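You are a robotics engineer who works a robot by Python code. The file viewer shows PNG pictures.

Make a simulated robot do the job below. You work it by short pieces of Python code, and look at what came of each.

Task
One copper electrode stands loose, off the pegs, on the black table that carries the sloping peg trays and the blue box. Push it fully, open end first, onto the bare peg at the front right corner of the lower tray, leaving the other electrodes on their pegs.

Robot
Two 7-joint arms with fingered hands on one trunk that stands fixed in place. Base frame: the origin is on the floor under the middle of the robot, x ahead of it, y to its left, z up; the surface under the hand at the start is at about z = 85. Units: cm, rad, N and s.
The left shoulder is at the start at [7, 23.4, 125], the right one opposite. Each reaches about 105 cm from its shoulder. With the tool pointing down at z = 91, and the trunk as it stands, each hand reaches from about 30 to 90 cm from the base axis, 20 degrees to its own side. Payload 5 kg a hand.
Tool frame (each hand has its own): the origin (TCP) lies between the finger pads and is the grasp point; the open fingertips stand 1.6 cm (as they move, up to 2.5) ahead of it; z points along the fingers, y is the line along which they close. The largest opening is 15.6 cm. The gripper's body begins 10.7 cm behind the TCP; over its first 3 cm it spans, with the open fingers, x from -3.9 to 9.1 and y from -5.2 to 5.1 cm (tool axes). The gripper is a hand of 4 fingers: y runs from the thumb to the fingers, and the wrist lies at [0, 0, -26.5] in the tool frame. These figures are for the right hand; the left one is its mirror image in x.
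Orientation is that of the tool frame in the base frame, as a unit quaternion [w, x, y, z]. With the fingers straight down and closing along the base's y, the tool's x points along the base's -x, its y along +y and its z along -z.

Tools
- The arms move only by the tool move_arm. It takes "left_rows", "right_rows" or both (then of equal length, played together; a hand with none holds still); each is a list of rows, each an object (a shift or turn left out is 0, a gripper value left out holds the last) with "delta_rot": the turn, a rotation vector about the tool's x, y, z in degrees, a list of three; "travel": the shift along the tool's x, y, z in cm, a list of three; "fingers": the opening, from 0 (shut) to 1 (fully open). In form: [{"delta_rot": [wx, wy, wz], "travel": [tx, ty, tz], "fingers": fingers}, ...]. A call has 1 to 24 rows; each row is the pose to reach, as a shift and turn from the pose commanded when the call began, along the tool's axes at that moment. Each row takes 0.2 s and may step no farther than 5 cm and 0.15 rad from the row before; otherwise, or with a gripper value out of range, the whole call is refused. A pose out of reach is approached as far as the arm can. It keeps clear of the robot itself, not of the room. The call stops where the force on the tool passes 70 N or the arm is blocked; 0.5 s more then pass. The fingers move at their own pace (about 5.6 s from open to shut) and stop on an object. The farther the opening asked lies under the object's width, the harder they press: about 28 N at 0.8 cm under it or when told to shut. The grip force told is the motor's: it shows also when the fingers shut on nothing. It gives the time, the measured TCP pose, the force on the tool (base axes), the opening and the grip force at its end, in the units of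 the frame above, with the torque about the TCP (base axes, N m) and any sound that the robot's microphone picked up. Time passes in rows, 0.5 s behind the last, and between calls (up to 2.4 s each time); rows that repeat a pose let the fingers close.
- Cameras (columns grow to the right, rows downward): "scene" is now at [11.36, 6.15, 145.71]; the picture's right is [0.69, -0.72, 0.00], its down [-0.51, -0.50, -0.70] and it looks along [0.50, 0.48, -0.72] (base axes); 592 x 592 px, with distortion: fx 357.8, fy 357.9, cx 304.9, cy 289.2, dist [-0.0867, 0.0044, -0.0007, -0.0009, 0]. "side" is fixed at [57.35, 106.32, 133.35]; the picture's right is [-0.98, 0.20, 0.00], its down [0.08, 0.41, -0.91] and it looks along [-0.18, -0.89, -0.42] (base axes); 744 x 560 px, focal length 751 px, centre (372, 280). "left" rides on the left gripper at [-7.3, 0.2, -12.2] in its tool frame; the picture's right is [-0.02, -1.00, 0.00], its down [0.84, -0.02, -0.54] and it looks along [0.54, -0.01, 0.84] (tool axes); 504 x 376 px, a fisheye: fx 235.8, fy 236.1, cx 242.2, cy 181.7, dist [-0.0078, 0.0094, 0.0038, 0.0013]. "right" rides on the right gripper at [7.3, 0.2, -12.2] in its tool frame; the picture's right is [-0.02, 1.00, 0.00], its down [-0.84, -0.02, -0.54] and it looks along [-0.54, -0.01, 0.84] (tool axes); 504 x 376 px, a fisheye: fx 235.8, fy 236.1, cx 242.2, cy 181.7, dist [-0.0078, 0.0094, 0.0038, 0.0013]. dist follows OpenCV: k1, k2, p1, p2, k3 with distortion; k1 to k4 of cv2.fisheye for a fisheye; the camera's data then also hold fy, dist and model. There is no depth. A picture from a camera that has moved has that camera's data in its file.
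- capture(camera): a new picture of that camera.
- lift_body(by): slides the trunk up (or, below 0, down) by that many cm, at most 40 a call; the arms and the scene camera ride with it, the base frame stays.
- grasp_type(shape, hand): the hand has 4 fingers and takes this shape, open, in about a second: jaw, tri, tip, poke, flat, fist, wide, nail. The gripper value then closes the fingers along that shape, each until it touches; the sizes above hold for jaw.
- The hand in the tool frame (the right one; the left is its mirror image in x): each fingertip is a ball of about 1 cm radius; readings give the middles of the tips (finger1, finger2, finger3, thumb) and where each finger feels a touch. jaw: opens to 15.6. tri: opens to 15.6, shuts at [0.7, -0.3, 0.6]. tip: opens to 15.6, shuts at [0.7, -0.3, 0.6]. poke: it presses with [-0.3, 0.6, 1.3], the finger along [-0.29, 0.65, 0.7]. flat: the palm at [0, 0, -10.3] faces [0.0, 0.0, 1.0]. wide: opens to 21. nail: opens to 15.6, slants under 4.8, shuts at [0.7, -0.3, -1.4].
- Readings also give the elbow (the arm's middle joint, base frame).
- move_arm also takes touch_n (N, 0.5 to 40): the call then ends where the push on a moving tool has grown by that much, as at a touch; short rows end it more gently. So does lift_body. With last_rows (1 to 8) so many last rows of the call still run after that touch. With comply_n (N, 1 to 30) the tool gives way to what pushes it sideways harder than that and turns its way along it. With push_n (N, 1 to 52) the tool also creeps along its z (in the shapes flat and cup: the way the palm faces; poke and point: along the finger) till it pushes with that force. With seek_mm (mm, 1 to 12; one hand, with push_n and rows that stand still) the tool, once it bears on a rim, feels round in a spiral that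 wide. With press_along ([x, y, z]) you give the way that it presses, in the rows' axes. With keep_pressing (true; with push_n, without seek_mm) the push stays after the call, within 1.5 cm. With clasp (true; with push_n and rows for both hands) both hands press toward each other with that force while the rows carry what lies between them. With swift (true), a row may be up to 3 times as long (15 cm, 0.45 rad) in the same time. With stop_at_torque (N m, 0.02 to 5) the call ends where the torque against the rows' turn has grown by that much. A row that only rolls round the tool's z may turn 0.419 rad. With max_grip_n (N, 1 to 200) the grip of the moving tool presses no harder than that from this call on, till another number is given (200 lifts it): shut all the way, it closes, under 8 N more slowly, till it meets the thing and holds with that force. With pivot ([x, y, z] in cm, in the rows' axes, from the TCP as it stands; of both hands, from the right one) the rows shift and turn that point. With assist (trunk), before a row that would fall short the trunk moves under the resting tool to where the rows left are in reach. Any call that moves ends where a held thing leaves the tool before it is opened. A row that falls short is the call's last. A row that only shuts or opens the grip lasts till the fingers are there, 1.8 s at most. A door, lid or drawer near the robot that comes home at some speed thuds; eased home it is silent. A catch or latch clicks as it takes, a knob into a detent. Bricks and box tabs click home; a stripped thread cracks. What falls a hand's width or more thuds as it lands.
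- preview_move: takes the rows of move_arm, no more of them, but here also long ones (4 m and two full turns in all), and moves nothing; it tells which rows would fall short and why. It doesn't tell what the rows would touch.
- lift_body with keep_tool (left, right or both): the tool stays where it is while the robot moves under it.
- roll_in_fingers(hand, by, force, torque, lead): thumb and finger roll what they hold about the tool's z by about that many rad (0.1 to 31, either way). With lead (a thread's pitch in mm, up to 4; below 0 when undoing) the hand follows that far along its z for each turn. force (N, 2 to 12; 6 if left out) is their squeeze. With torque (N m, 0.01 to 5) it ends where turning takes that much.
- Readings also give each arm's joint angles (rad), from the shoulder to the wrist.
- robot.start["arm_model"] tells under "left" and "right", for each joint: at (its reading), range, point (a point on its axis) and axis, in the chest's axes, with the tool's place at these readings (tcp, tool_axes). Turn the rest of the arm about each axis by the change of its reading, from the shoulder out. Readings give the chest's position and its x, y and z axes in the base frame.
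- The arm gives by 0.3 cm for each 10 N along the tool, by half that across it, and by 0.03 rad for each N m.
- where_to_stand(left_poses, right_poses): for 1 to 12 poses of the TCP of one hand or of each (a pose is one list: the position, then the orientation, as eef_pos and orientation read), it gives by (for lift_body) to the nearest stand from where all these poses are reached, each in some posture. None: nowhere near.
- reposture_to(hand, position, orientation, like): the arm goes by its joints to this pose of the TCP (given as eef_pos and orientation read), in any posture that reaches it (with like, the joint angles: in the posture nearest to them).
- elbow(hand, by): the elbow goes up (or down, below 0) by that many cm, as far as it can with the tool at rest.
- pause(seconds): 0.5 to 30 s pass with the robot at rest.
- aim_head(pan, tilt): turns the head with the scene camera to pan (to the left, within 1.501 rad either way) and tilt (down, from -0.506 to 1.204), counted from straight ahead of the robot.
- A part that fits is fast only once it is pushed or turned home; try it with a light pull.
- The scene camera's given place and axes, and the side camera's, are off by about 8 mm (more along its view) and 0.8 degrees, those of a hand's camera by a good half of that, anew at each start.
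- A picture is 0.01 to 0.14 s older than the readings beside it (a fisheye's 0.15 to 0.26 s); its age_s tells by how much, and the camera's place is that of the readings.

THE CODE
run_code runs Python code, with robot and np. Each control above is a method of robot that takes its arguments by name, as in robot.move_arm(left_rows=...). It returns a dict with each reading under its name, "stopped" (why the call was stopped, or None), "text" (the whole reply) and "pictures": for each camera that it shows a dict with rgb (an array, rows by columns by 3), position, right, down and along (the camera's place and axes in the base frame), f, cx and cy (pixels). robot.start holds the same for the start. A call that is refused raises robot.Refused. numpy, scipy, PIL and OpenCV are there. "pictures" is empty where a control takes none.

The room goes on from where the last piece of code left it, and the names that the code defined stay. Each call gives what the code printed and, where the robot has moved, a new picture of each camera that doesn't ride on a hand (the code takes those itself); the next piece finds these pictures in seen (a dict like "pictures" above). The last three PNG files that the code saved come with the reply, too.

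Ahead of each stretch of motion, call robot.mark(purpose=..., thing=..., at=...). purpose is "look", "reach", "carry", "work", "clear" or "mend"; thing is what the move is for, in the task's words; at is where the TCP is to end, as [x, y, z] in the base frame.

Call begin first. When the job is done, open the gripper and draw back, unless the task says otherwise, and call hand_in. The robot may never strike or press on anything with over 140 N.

Request:
begin()

```text
The code runs in /workdir/runs/start0.
time: 0.0
left_eef_pos: [51.32, 53.27, 123.62]
left_orientation: [0.0, 0.001, 1.0, -0.001]
left_ft_force: [-1.0, -0.1, 0.6]
left_moment: [0.01, 0.0, 0.04]
left_opening: 15.6
left_gripper_force: 0.1
left_shape: jaw
left_fingertips: [[-2.25, 8.81, 0.63], [2.2, 8.85, 0.56], [2.16, -8.9, 0.62], [-2.22, -8.78, 0.63]]
left_joint angles: [0.056, 2.208, -0.08, 1.464, -0.937, 1.627, -1.703]
left_elbow: [9.07, 51.8, 145.79]
right_eef_pos: [56.28, 9.6, 115.9]
right_orientation: [-0.001, 0.0, 1.0, 0.0]
right_ft_force: [-0.3, -0.2, -0.7]
right_moment: [0.0, 0.01, -0.03]
right_opening: 15.61
right_gripper_force: 0.0
right_shape: jaw
right_fingertips: [[2.25, 8.69, 0.66], [-2.23, 8.72, 0.59], [-2.26, -8.67, 0.58], [2.2, -8.67, 0.61]]
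right_joint angles: [1.511, 0.197, -1.124, 1.677, 1.557, -2.011, -0.108]
right_elbow: [41.96, -27.39, 124.7]
trunk travel left (down, up): [-63.6, 30.4]
chest position: [0.09, 0.02, 125.11]
chest axes: [[1.0, 0.0, -0.0001], [0.0, 1.0, -0.0002], [0.0001, 0.0002, 1.0]]
head pan, tilt: [0.768, 0.798]
at 0 s; pictures: scene, side
```

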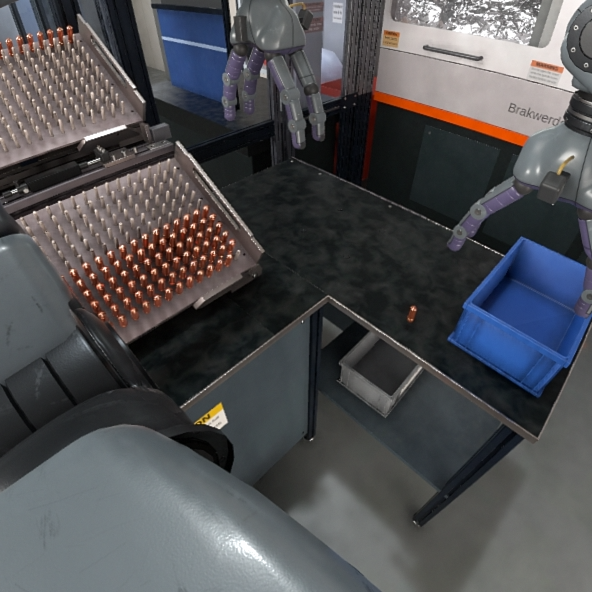

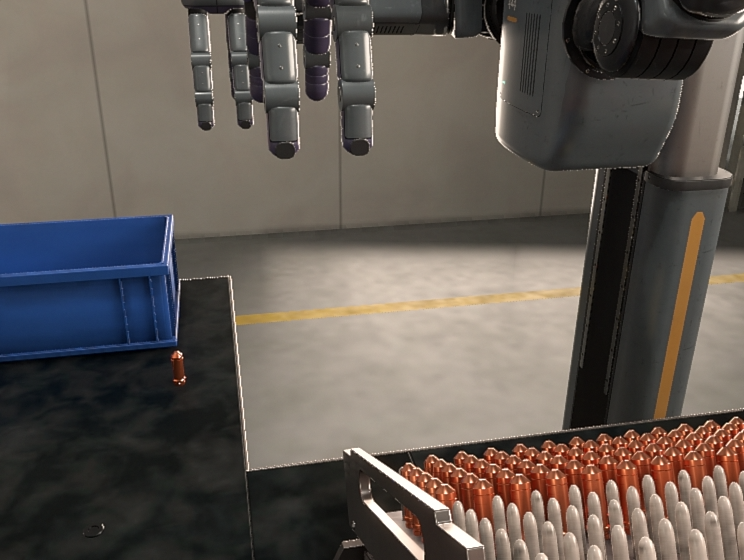

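```python
from PIL import Image
import cv2, json
st=robot.start
print(st.keys())
print({k:v for k,v in st['pictures']['scene'].items() if k!='rgb'})
print({k:v for k,v in st['pictures']['side'].items() if k!='rgb'})
print(st['arm_model'])
def crop(pic,box,s,name):
    im=Image.fromarray(pic['rgb'] if isinstance(pic,dict) else pic).crop(box)
    im=im.resize((im.width*s,im.height*s),Image.BICUBIC); im.save(name)
crop(st['pictures']['scene'],(140,160,290,320),6,'a.png')
crop(st['pictures']['side'],(330,400,530,560),5,'b.png')
l=robot.capture(camera='left'); r=robot.capture(camera='right')
print(l['text'])
Image.fromarray(np.vstack([l['pictures']['left']['rgb'],r['pictures']['right']['rgb']])).resize((756,1128)).save('c.png')
```

```text
dict_keys(['stopped', 'text', 'time', 'left_eef_pos', 'left_orientation', 'left_ft_force', 'left_moment', 'left_opening', 'left_gripper_force', 'left_shape', 'left_fingertips', 'left_joint angles', 'left_elbow', 'right_eef_pos', 'right_orientation', 'right_ft_force', 'right_moment', 'right_opening', 'right_gripper_force', 'right_shape', 'right_fingertips', 'right_joint angles', 'right_elbow', 'trunk travel left (down, up)', 'chest position', 'chest axes', 'head pan, tilt', 'pictures', 'arm_model'])
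{'position': array([ 11.36,   6.15, 145.71]), 'right': array([ 6.949e-01, -7.191e-01,  1.000e-04]), 'down': array([-0.5149, -0.4976, -0.698 ]), 'along': array([ 0.502 ,  0.485 , -0.7161]), 'f': 357.8, 'cx': 304.9, 'cy': 289.2, 'fy': 357.9, 'dist': array([-0.0867,  0.0044, -0.0007, -0.0009,  0.    ]), 'model': 'radial', 'age_s': 0.038}
{'position': array([ 57.35, 106.32, 133.35]), 'right': array([-0.9796,  0.2011,  0.    ]), 'down': array([ 0.0838,  0.4079, -0.9092]), 'along': array([-0.1829, -0.8906, -0.4164]), 'f': 750.7, 'cx': 372.0, 'cy': 280.0, 'age_s': 0.038}
{'left': {'at': [0.0562, 2.20732, -0.07959, 1.46398, -0.93742, 1.6263, -1.70362], 'range': [[-1.15192, 2.96706], [-0.40143, 2.56563], [-2.56563, 2.56563], [0.03491, 2.51327], [-2.86234, 2.86234], [-2.00713, 2.00713], [-3.00197, 3.00197]], 'point': [[6.98, 15.67, 0.01], [6.98, 23.33, 0.01], [6.63, 31.81, 6.27], [9.08, 51.74, 20.85], [22.01, 56.14, 23.54], [51.35, 53.23, 25.14], [51.35, 53.23, 19.64]], 'axis': [[0.0, -1.0, -0.0002], [0.9984, 0.0, 0.0564], [0.0335, -0.804, -0.5936], [-0.0342, 0.5927, -0.8047], [-0.9896, -0.1327, -0.0557], [-0.133, 0.9911, 0.0002], [-0.0002, -0.0002, 1.0]], 'slides': [False, False, False, False, False, False, False], 'tcp': [51.35, 53.24, -1.32], 'tool_axes': [[-1.0, -0.0005, -0.0002], [-0.0005, 1.0, 0.0002], [0.0002, 0.0002, -1.0]]}, 'right': {'at': [1.51163, 0.1967, -1.12347, 1.67639, 1.55631, -2.0101, -0.10786], 'range': [[-1.15192, 2.96706], [-0.40143, 2.56563], [-2.56563, 2.56563], [0.03491, 2.51327], [-2.86234, 2.86234], [-2.00713, 2.00713], [-3.00197, 3.00197]], 'point': [[6.98, -15.73, 0.01], [6.98, -23.39, 0.0], [17.3, -25.45, -0.61], [42.05, -27.35, -0.65], [46.62, -15.51, 5.06], [56.16, 9.62, 17.29], [56.16, 9.62, 11.79]], 'axis': [[0.0, -1.0, -0.0002], [-0.059, 0.0002,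 -0.9983], [0.979, -0.1953, -0.0579], [-0.0312, -0.4245, 0.9049], [0.097, 0.8998, 0.4254], [0.9942, -0.1072, 0.0], [0.0001, 0.0002, -1.0]], 'slides': [False, False, False, False, False, False, False], 'tcp': [56.16, 9.62, -9.17], 'tool_axes': [[-1.0, -0.0004, -0.0001], [-0.0004, 1.0, 0.0002], [0.0001, 0.0002, -1.0]]}}
taken
at 0 s; pictures: a.png, b.png, c.png
```

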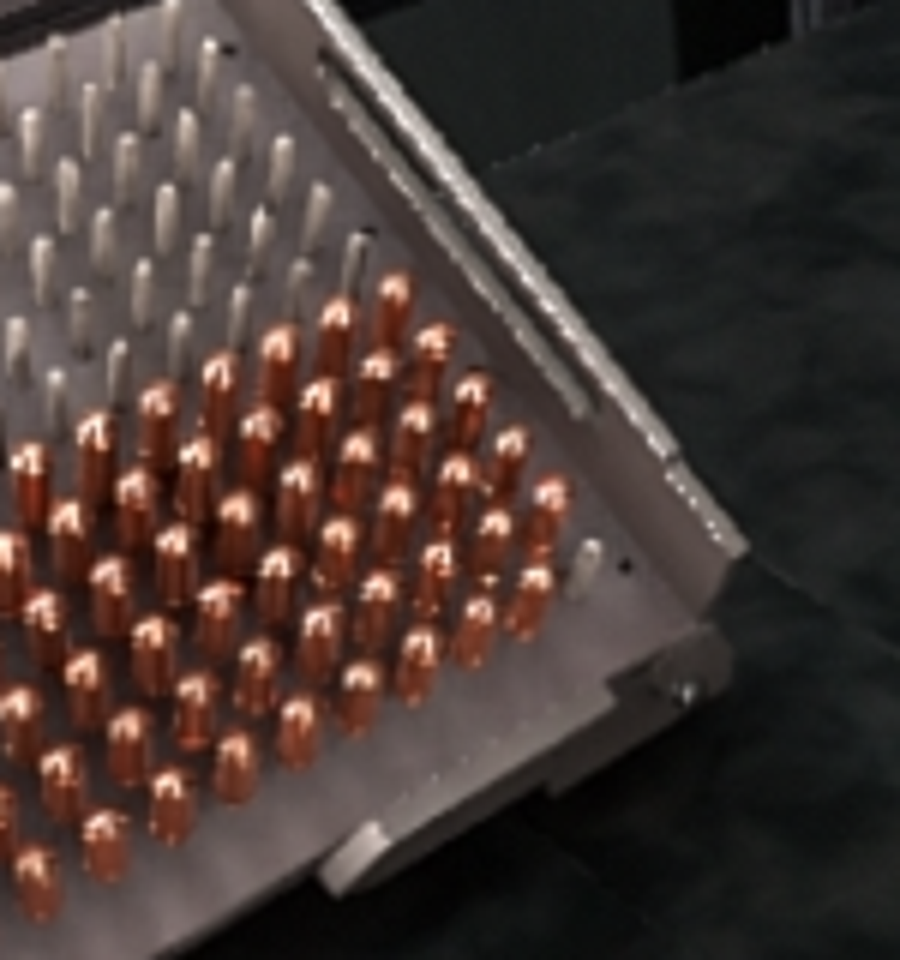

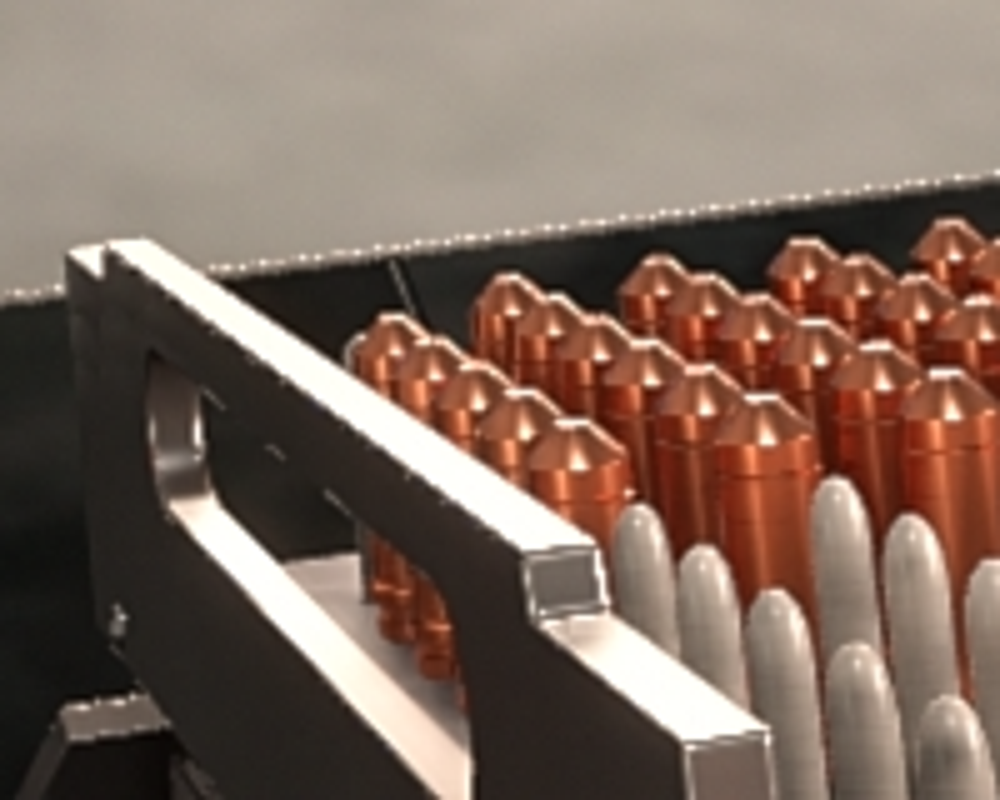

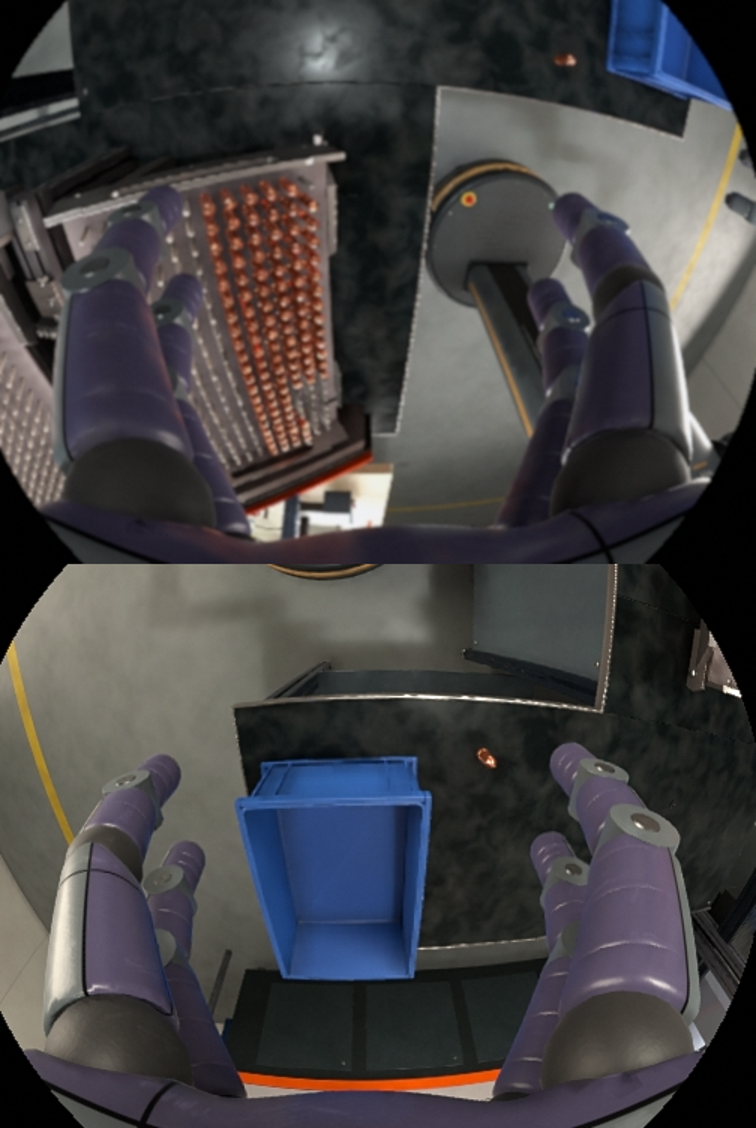

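```python
P0=dict(scene=st['pictures']['scene'],side=st['pictures']['side'],left=l['pictures']['left'],right=r['pictures']['right'])
for k in ('left','right'): print({a:v for a,v in P0[k].items() if a!='rgb'})
def KD(p):
    K=np.array([[p['f'],0,p['cx']],[0,p.get('fy',p['f']),p['cy']],[0,0,1.]])
    return K,np.array(p.get('dist',np.zeros(5)),float),p.get('model','radial')
def Rc(p):
    R=np.array([p['right'],p['down'],p['along']],float).T
    u,s,vt=np.linalg.svd(R); return u@vt
def ray(p,uv):
    K,D,m=KD(p); pts=np.array(uv,float).reshape(-1,1,2)
    if 'fish' in m: n=cv2.fisheye.undistortPoints(pts,K,D)
    else: n=cv2.undistortPointsIter(pts,K,D,None,None,(3,100,1e-9))
    n=n.reshape(-1,2); d=np.c_[n,np.ones(len(n))]@Rc(p).T
    d/=np.linalg.norm(d,axis=1)[:,None]
    return d[0] if np.ndim(uv)==1 else d
def proj(p,X):
    K,D,m=KD(p); Xc=(np.array(X,float).reshape(-1,3)-p['position'])@Rc(p)
    if 'fish' in m: u=cv2.fisheye.projectPoints(Xc.reshape(-1,1,3),np.zeros(3),np.zeros(3),K,D)[0]
    else: u=cv2.projectPoints(Xc.reshape(-1,1,3),np.zeros(3),np.zeros(3),K,D)[0]
    u=u.reshape(-1,2); return u[0] if np.ndim(X)==1 else u
def tri(obs):
    A=np.zeros((3,3));b=np.zeros(3)
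    for p,uv in obs:
        d=ray(p,uv);M=np.eye(3)-np.outer(d,d);A+=M;b+=M@p['position']
    X=np.linalg.solve(A,b)
    return X,[np.round(proj(p,X)-uv,1) for p,uv in obs]
def onz(p,uv,z):
    d=ray(p,uv); return p['position']+d*(z-p['position'][2])/d[2]
from PIL import ImageDraw
def gcrop(pic,box,s,name=None,step=10,pts=None):
    a=pic['rgb'] if isinstance(pic,dict) else pic
    im=Image.fromarray(a).crop(box); im=im.resize((im.width*s,im.height*s),Image.BICUBIC)
    d=ImageDraw.Draw(im)
    for x in range(-(-box[0]//step)*step,box[2],step):
        X=(x-box[0]+.5)*s; d.line([(X,0),(X,8)],fill=(255,255,0)); d.text((X+2,8),str(x),fill=(255,255,0))
    for y in range(-(-box[1]//step)*step,box[3],step):
        Y=(y-box[1]+.5)*s; d.line([(0,Y),(8,Y)],fill=(255,255,0)); d.text((10,Y-5),str(y),fill=(255,255,0))
    if pts is not None:
        for u,v in np.array(pts).reshape(-1,2):
            X=(u-box[0]+.5)*s;Y=(v-box[1]+.5)*s; d.ellipse([X-2,Y-2,X+2,Y+2],fill=(0,255,0))
    if name: im.save(name)
    return im
def hcat(ims,name):
    W=sum(i.width for i in ims);H=max(i.height for i in ims);o=Image.new('RGB',(W,H));x=0
    for i in ims:o.paste(i,(x,0));x+=i.width
    o.save(name)
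hcat([gcrop(P0['side'],(160,340,200,395),12),gcrop(P0['scene'],(395,295,430,330),14)],'a.png')
hcat([gcrop(P0['left'],(360,25,395,55),14),gcrop(P0['right'],(308,112,343,147),14)],'b.png')
gcrop(P0['left'],(120,80,250,200),8,'c.png')
```

```text
{'position': array([ 58.8 ,  53.59, 135.81]), 'right': array([ 2.530e-02, -9.997e-01,  1.000e-04]), 'down': array([-0.8384, -0.0212,  0.5447]), 'along': array([-0.5446, -0.0139, -0.8386]), 'f': 235.8, 'cx': 242.2, 'cy': 181.7, 'fy': 236.1, 'dist': array([-0.0078,  0.0094,  0.0038,  0.0013]), 'model': 'fisheye', 'age_s': 0.222}
{'position': array([ 48.79,   9.86, 128.28]), 'right': array([ 2.350e-02,  9.997e-01, -7.000e-04]), 'down': array([ 0.8383, -0.0193,  0.5449]), 'along': array([ 0.5446, -0.0133, -0.8386]), 'f': 235.8, 'cx': 242.2, 'cy': 181.7, 'fy': 236.1, 'dist': array([-0.0078,  0.0094,  0.0038,  0.0013]), 'model': 'fisheye', 'age_s': 0.226}
at 0 s; pictures: a.png, b.png, c.png
```

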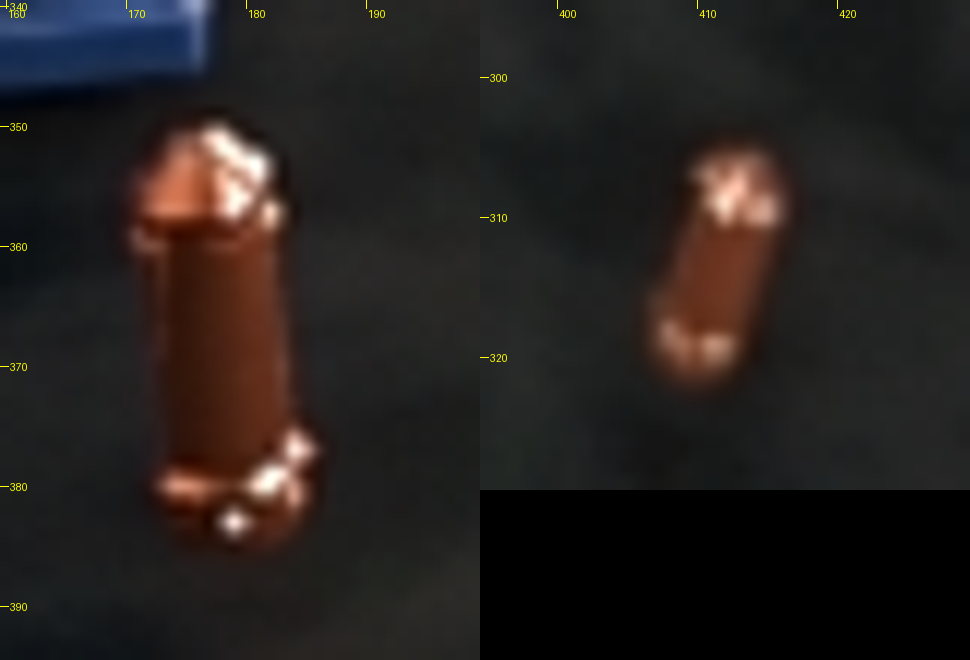

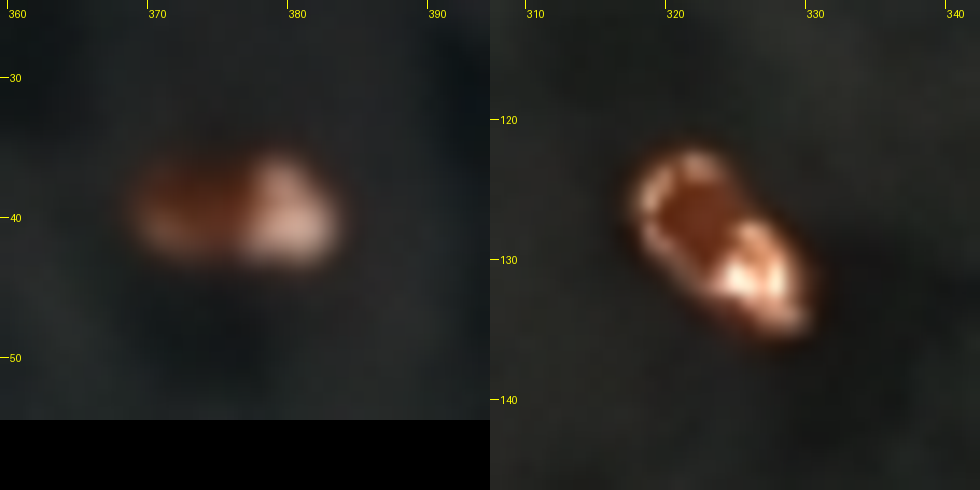

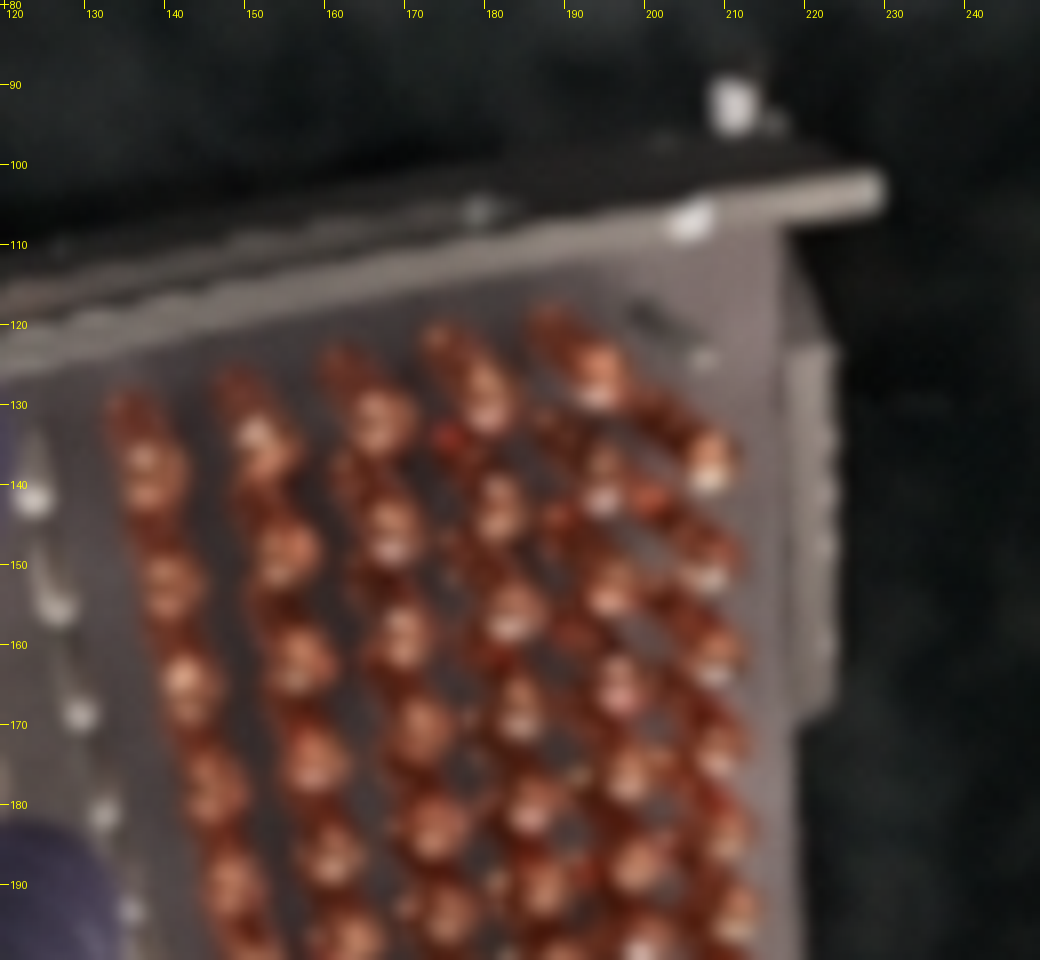

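```python
S,D,L,Rr=P0['scene'],P0['side'],P0['left'],P0['right']
print('top',tri([(D,(176.8,351)),(S,(413.5,306.5)),(L,(381.5,41)),(Rr,(327.5,133.5))]))
print('bot',tri([(D,(179,381.5)),(S,(410,318.5)),(L,(372.5,39.5)),(Rr,(322,126.5))]))
def sc(x,y): return (140+x/6-.5,160+y/6-.5)
def sd(x,y): return (330+x/5-.5,400+y/5-.5)
print('peg tip',tri([(S,sc(592,545)),(L,(207.5,124.3)),(D,sd(358,337))]))
print('peg base',tri([(S,sc(576,592)),(L,(199.5,119))]))
E=[((552,488),(194.5,128.5),(392,316)),((514,435),(180.5,131),(432,339)),((474,383),(166.5,134),(475,363)),((436,332),(152.5,137.5),(521,392)),((396,280),(138.3,141),(574,421))]
for a,b,c in E: print(tri([(S,sc(*a)),(L,b),(D,sd(*c))]))
print('n',tri([(S,sc(537,572)),(L,(208,139.5)),(D,sd(508,275))]))
print('wall front top',tri([(S,sc(738,548)),(L,(229,103.3)),(D,sd(85,248))]))
gcrop(S,(0,130,290,350),4,'a.png',step=20)
gcrop(D,(330,400,744,560),3,'b.png',step=20)
gcrop(L,(0,60,300,360),4,'c.png',step=20)
```

```text
top (array([64.19638332, 24.89539861, 88.42744416]), [array([ 2.6, -2.5]), array([-1.1, -1.4]), array([-1.5, -1.6]), array([-2.9, -0.4])])
bot (array([64.36714447, 24.95166396, 84.27887259]), [array([ 2.6, -3.1]), array([-1.4, -1.6]), array([-1.9, -1.4]), array([-3.4, -0.1])])
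peg tip (array([45.10042206, 59.52546631, 95.05691531]), [array([-0.6,  0.2]), array([ 0.1, -2.4]), array([ 3.4, -2.5])])
peg base (array([44.94225318, 61.28024664, 91.99865645]), [array([-1.5, -0.4]), array([ 1.3, -1.3])])
(array([45.00455875, 61.46699789, 96.86994208]), [array([-0.8, -0.4]), array([ 0.9, -2.7]), array([ 4.3, -1.7])])
(array([45.05000615, 63.66251545, 98.15405716]), [array([-1.2, -0.4]), array([ 1.1, -2.8]), array([ 3.5, -1.7])])
(array([45.04751985, 65.82802233, 99.4413089 ]), [array([-1.3, -0.5]), array([ 1.2, -2.9]), array([ 3.4, -1.9])])
(array([ 45.04198823,  67.95528662, 100.70065576]), [array([-1.6, -0.4]), array([ 1.2, -3.4]), array([ 3.4, -2.7])])
(array([ 45.02507153,  70.10409221, 101.99969   ]), [array([-1.6, -0.3]), array([ 1. , -3.4]), array([ 3.3, -3.3])])
n (array([42.45261455, 59.30787889, 95.65564855]), [array([-0.8, -0.4]), array([ 0.8, -3. ]), array([ 4.9, -2.1])])
wall front top (array([48.93635813, 55.75344796, 94.64211126]), [array([-0.6,  0.7]), array([-0.5, -2.2]), array([ 2.4, -3.1])])
at 0 s; pictures: a.png, b.png, c.png
```

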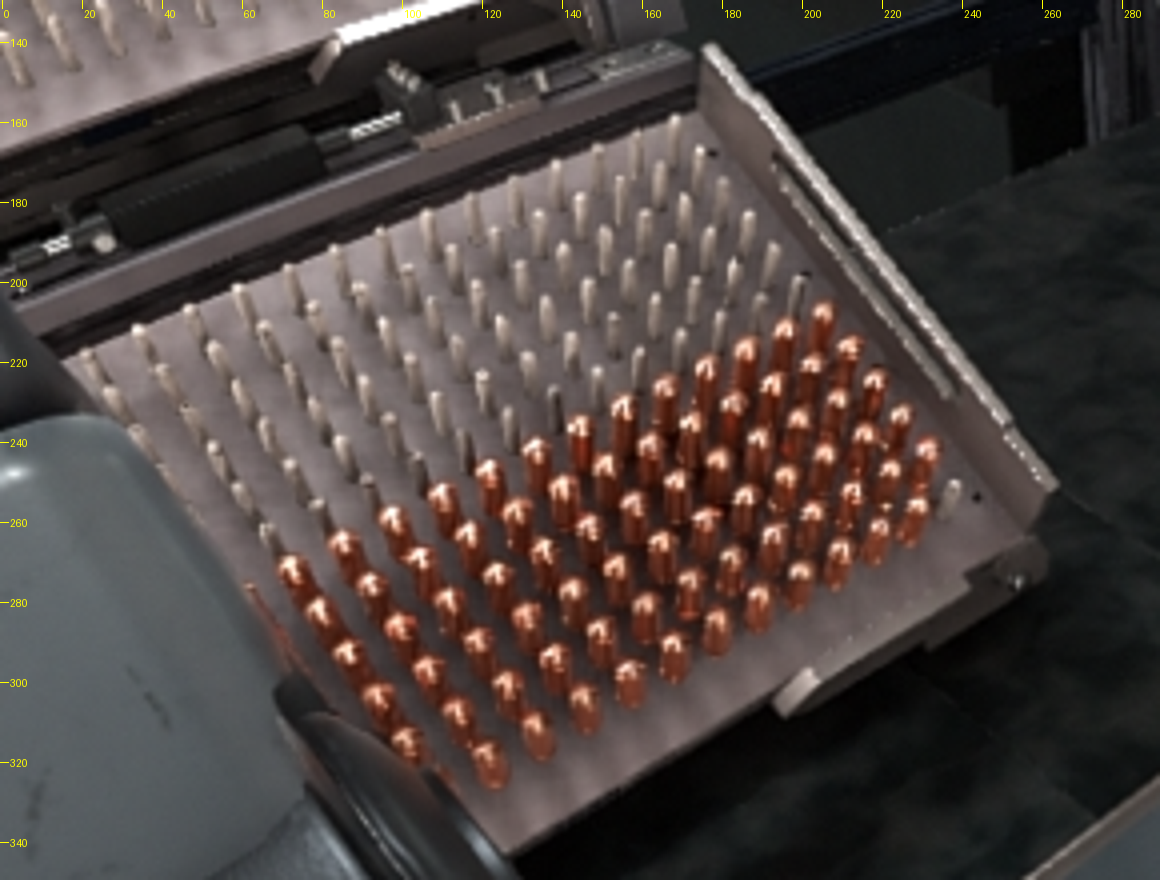

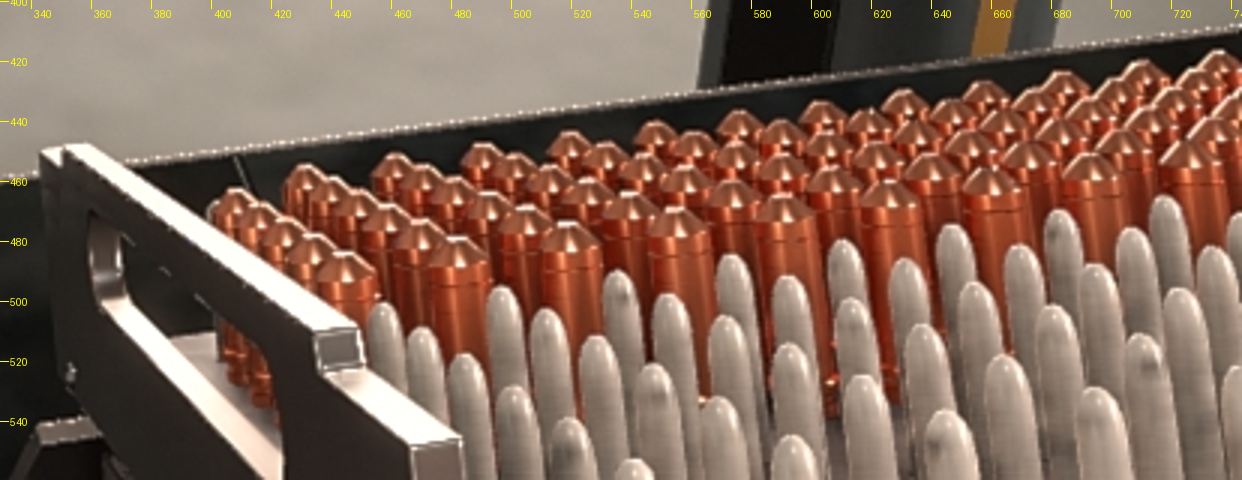

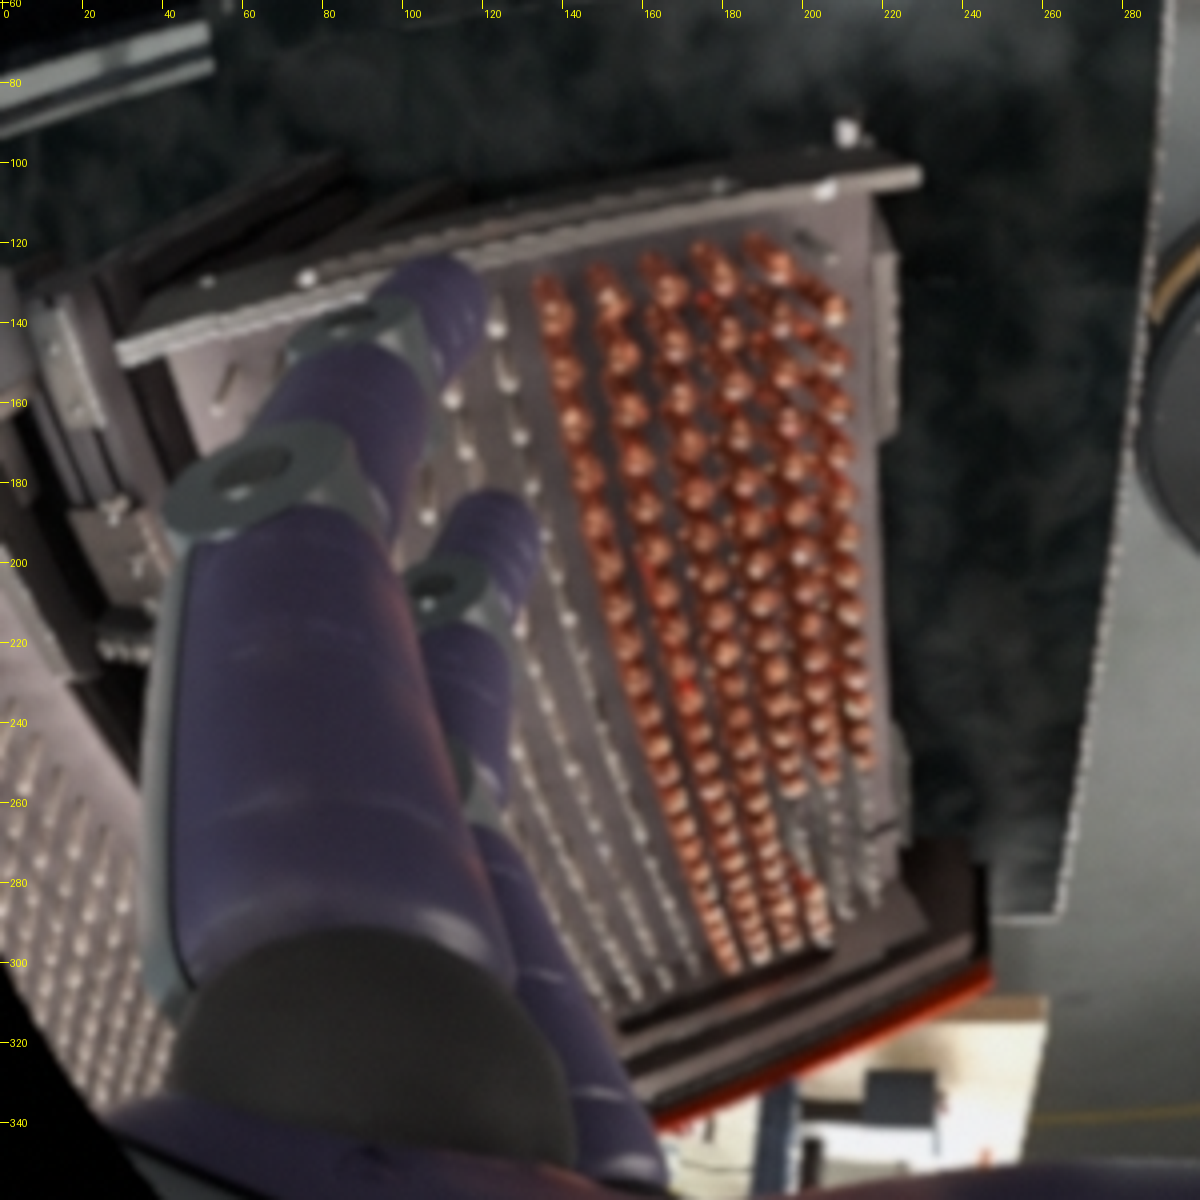

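```python
from scipy.spatial.transform import Rotation as Ro
print('box top near corner',tri([(S,(465,304)),(Rr,(287,152)),(D,(168,264))]))
print('box top far corner',tri([(S,(521,237)),(Rr,(276,276))]))
print('table inner corner',tri([(S,(328,298)),(Rr,(403,98)),(L,(291.5,57.5)),(D,(247,470))]))
def q2R(q): return Ro.from_quat([q[1],q[2],q[3],q[0]]).as_matrix()
def R2q(R): q=Ro.from_matrix(R).as_quat(); return [float(q[3]),float(q[0]),float(q[1]),float(q[2])]
def pose(r): return np.array(r['left_eef_pos'],float),q2R(r['left_orientation'])
def mkrows(p0,R0,ps,Rs,f=None):
    rows=[]
    for i,(p,R) in enumerate(zip(ps,Rs)):
        row={'travel':(R0.T@(np.array(p)-p0)).tolist(),'delta_rot':np.degrees(Ro.from_matrix(R0.T@R).as_rotvec()).tolist()}
        if f is not None: row['fingers']=float(f if np.isscalar(f) else f[i])
        rows.append(row)
    return rows
def ease(n):
    t=np.arange(1,n+1)/n; return 0.5*t+0.5*(3*t*t-2*t**3)
def bez(P,t):
    P=[np.array(p,float) for p in P]
    while len(P)>1: P=[(1-t)*a+t*b for a,b in zip(P[:-1],P[1:])]
    return P[0]
def slerp(R0,R1,t): return R0@Ro.from_rotvec(t*Ro.from_matrix(R0.T@R1).as_rotvec()).as_matrix()
p0,R0=pose(st)
Rg=np.array([[0,-1,0],[-1,0,0],[0,0,-1.]]).T
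pin=np.array([-0.7,-0.3,0.6])
ph=np.array([64.3,24.9,95.0])-Rg@pin
ts=ease(18)
ps=[bez([p0,[60,42,118],ph+[0,2,10],ph],t) for t in ts]; Rs=[slerp(R0,Rg,min(1,t*1.1)) for t in ts]
rows1=mkrows(p0,R0,ps,Rs,0.25)
print(robot.preview_move(left_rows=rows1+mkrows(p0,R0,[ph-[0,0,8]],[Rg]))['text'])
nT=np.array([0,-.5,.866]);uT=np.array([1.,0,0]);vT=np.cross(nT,uT)
xi=(uT-vT)/2**.5; Ri=np.array([xi,np.cross(-nT,xi),-nT]).T
pi_=np.array([45.1,59.5,95.1])-Ri@pin
print(robot.preview_move(left_rows=mkrows(p0,R0,[ps[8],ph,ph-[0,0,8],ph+[-3,8,6],pi_+8*nT,pi_],[Rs[8],Rg,Rg,Rg,Ri,Ri]))['text'])
```

```text
box top near corner (array([64.89858217, 15.84615946, 95.64491768]), [array([-2.7, -1.5]), array([-3.7,  1.4]), array([1.6, 0.3])])
box top far corner (array([104.48747409,  17.05349995,  90.3245463 ]), [array([-2.3, -3.3]), array([-3.3, -1.6])])
table inner corner (array([56.90524533, 43.27597401, 83.95127379]), [array([-2.3, -3.8]), array([-5.5,  0.5]), array([-1.1, -0.2]), array([ 5.3, -2.7])])
every row is in reach
left fingertips at the last pose, as now bent (base frame): [[55.3, 26.5, 87.0], [55.3, 22.1, 87.0], [72.9, 22.1, 87.0], [72.9, 26.5, 87.0]]
every row is in reach
left fingertips at the last pose, as now bent (base frame): [[37.7, 54.9, 92.5], [40.8, 52.2, 90.9], [53.2, 63.0, 97.2], [50.1, 65.7, 98.7]]
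at 0 s; pictures: scene, side
```

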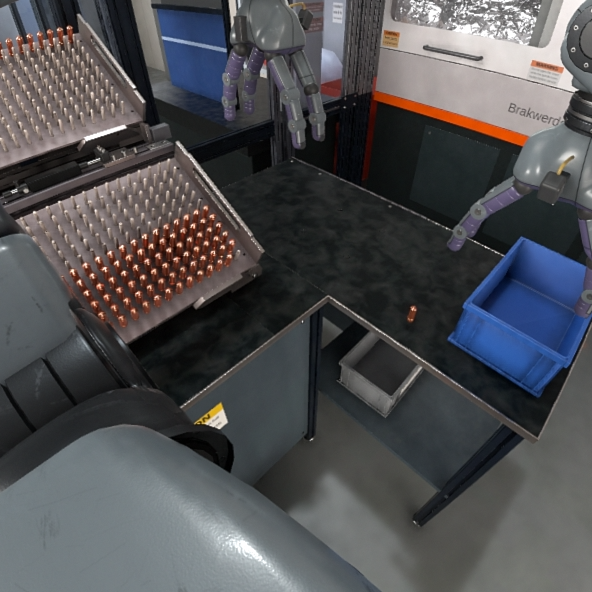

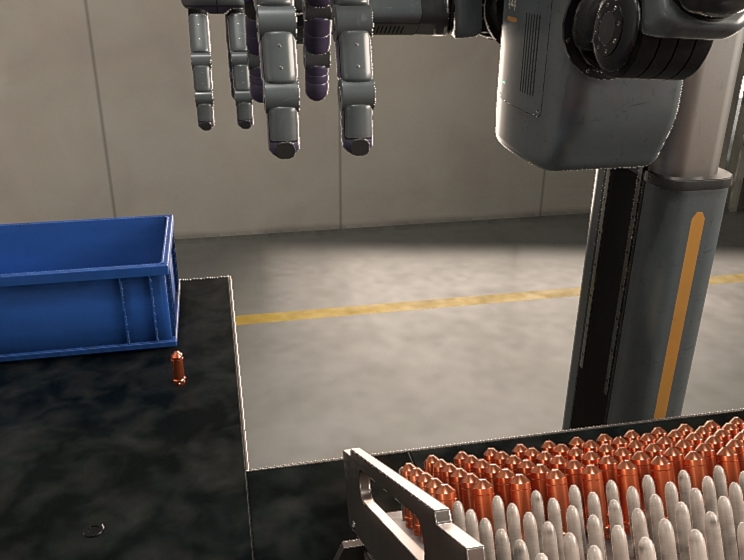

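```python
robot.mark(purpose='reach',thing='loose copper electrode',at=(ph-[0,0,7.6]).tolist())
g=robot.grasp_type(shape='tip',hand='left'); print(g['left_fingertips'])
r1=robot.move_arm(left_rows=rows1); print(r1['text'])
cmd=(ps[-1],Rs[-1])
def snap(r):
    d={k:robot.capture(camera=k)['pictures'][k] for k in ('left','scene','side','right')}; d['r']=r; return d
P0['r']=st
P1=snap(r1)
gcrop(P1['left'],(0,0,504,376),2,'a.png',step=50)
gcrop(P1['right'],(0,0,504,376),2,'b.png',step=50)
print(cmd[0])
```

```text
[[-2.25, 8.81, 0.63], [2.2, 8.85, 0.56], [2.16, -8.9, 0.62], [-2.22, -8.78, 0.63]]
time: 5.1
left_eef_pos: [64.2, 24.33, 95.49]
left_orientation: [-0.002, -0.707, 0.708, 0.001]
left_ft_force: [0.7, 0.6, -0.2]
left_moment: [0.0, -0.01, -0.01]
left_opening: 3.89
left_gripper_force: 0.1
left_shape: tip
left_fingertips: [[-2.24, 2.86, 0.58], [2.17, 2.89, 0.59], [2.15, -2.9, 0.59], [-2.16, -2.93, 0.63]]
left_joint angles: [-0.909, 2.47, 0.525, 1.531, -0.967, 1.084, 0.428]
left_elbow: [31.35, 43.82, 139.99]
right_eef_pos: [56.29, 9.62, 115.89]
right_orientation: [-0.001, 0.0, 1.0, 0.0]
right_ft_force: [0.1, -0.1, 1.1]
right_moment: [-0.02, -0.01, 0.01]
right_opening: 15.61
right_gripper_force: 0.0
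right_shape: jaw
right_fingertips: [[2.25, 8.69, 0.66], [-2.23, 8.72, 0.59], [-2.26, -8.67, 0.58], [2.2, -8.67, 0.61]]
right_joint angles: [1.511, 0.195, -1.124, 1.676, 1.557, -2.011, -0.108]
right_elbow: [41.96, -27.39, 124.7]
left joints allow a turn about the tool's z of: [3.491, -2.618]
trunk travel left (down, up): [-63.6, 30.4]
chest position: [0.08, 0.02, 125.1]
chest axes: [[1.0, 0.0, 0.0], [0.0, 1.0, -0.0002], [0.0, 0.0002, 1.0]]
head pan, tilt: [0.768, 0.798]
[64.  24.2 95.6]
at 5 s; pictures: scene, side, a.png, b.png
```

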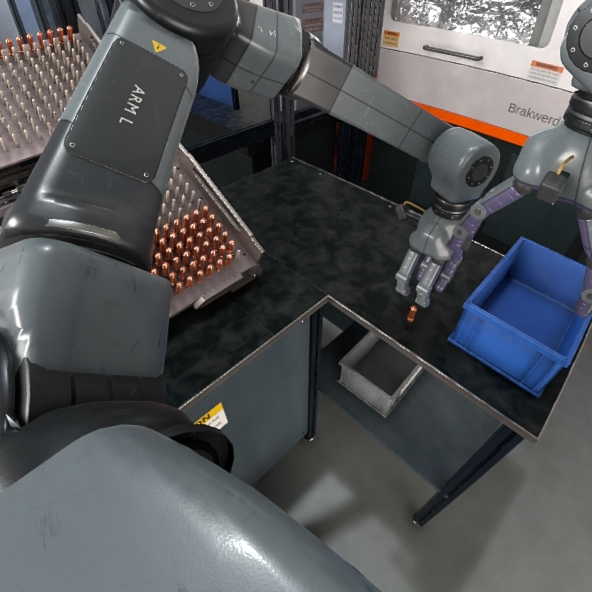

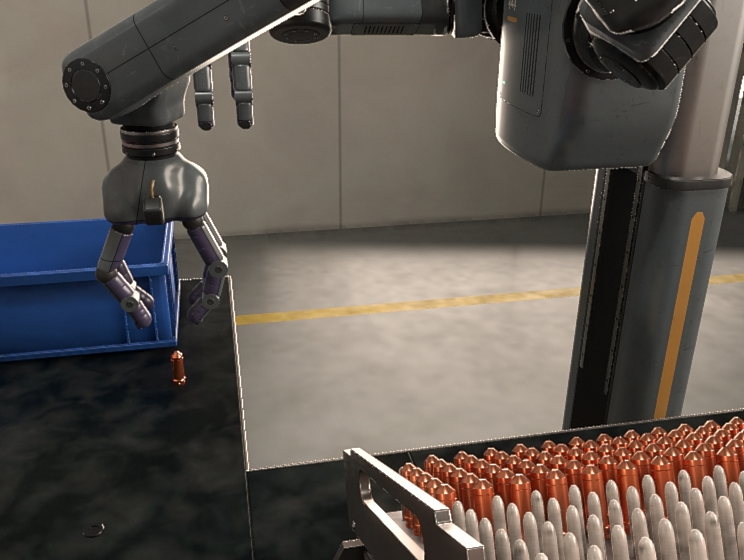

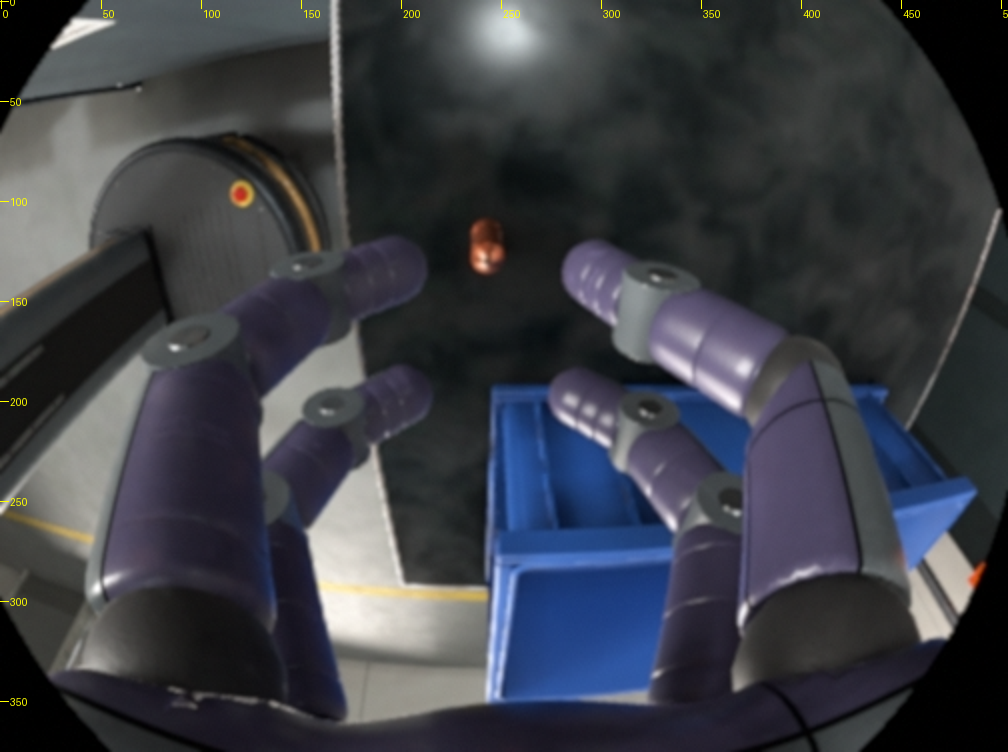

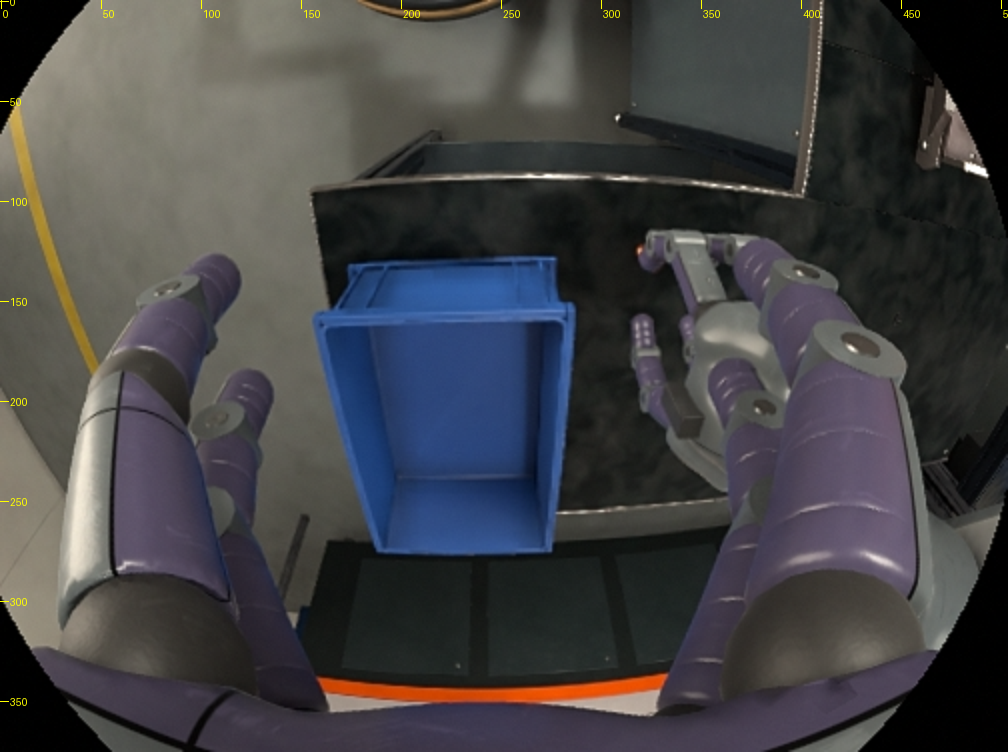

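```python
p1,R1=pose(r1)
tips=p1+np.array(r1['left_fingertips'])@R1.T
gcrop(P1['side'],(85,200,245,395),6,'a.png',pts=proj(P1['side'],tips))
gcrop(P1['left'],(60,90,440,260),3,'b.png',step=20,pts=proj(P1['left'],tips))
gcrop(P1['scene'],(380,230,480,330),9,'c.png',pts=proj(P1['scene'],tips))
print({a:v for a,v in P1['left'].items() if a!='rgb'})
print(R1.T@(P1['left']['position']-p1),R0.T@(P0['left']['position']-p0))
print(R1.T@Rc(P1['left']),R0.T@Rc(P0['left']))
print(P1['scene']['position'])
```

```text
{'position': array([ 64.14,  31.7 , 107.66]), 'right': array([ 0.9998,  0.0212, -0.0034]), 'down': array([ 0.0197, -0.8384,  0.5446]), 'along': array([ 0.0087, -0.5445, -0.8387]), 'f': 235.8, 'cx': 242.2, 'cy': 181.7, 'fy': 236.1, 'dist': array([-0.0078,  0.0094,  0.0038,  0.0013]), 'model': 'fisheye', 'age_s': 0.236}
[ -7.35266286   0.12203019 -12.18001878] [ -7.47936942   0.31057874 -12.19063058]
[[-2.26454887e-02  8.39208717e-01  5.43337750e-01]
 [-9.99743193e-01 -1.85449611e-02 -1.30242747e-02]
 [-8.53907428e-04 -5.43493158e-01  8.39413163e-01]] [[-0.02732328  0.83830157  0.54452174]
 [-0.99962485 -0.0239464  -0.01329372]
 [ 0.00189519 -0.54468069  0.83864138]]
[ 11.34   6.15 145.7 ]
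at 5 s; pictures: a.png, b.png, c.png
```

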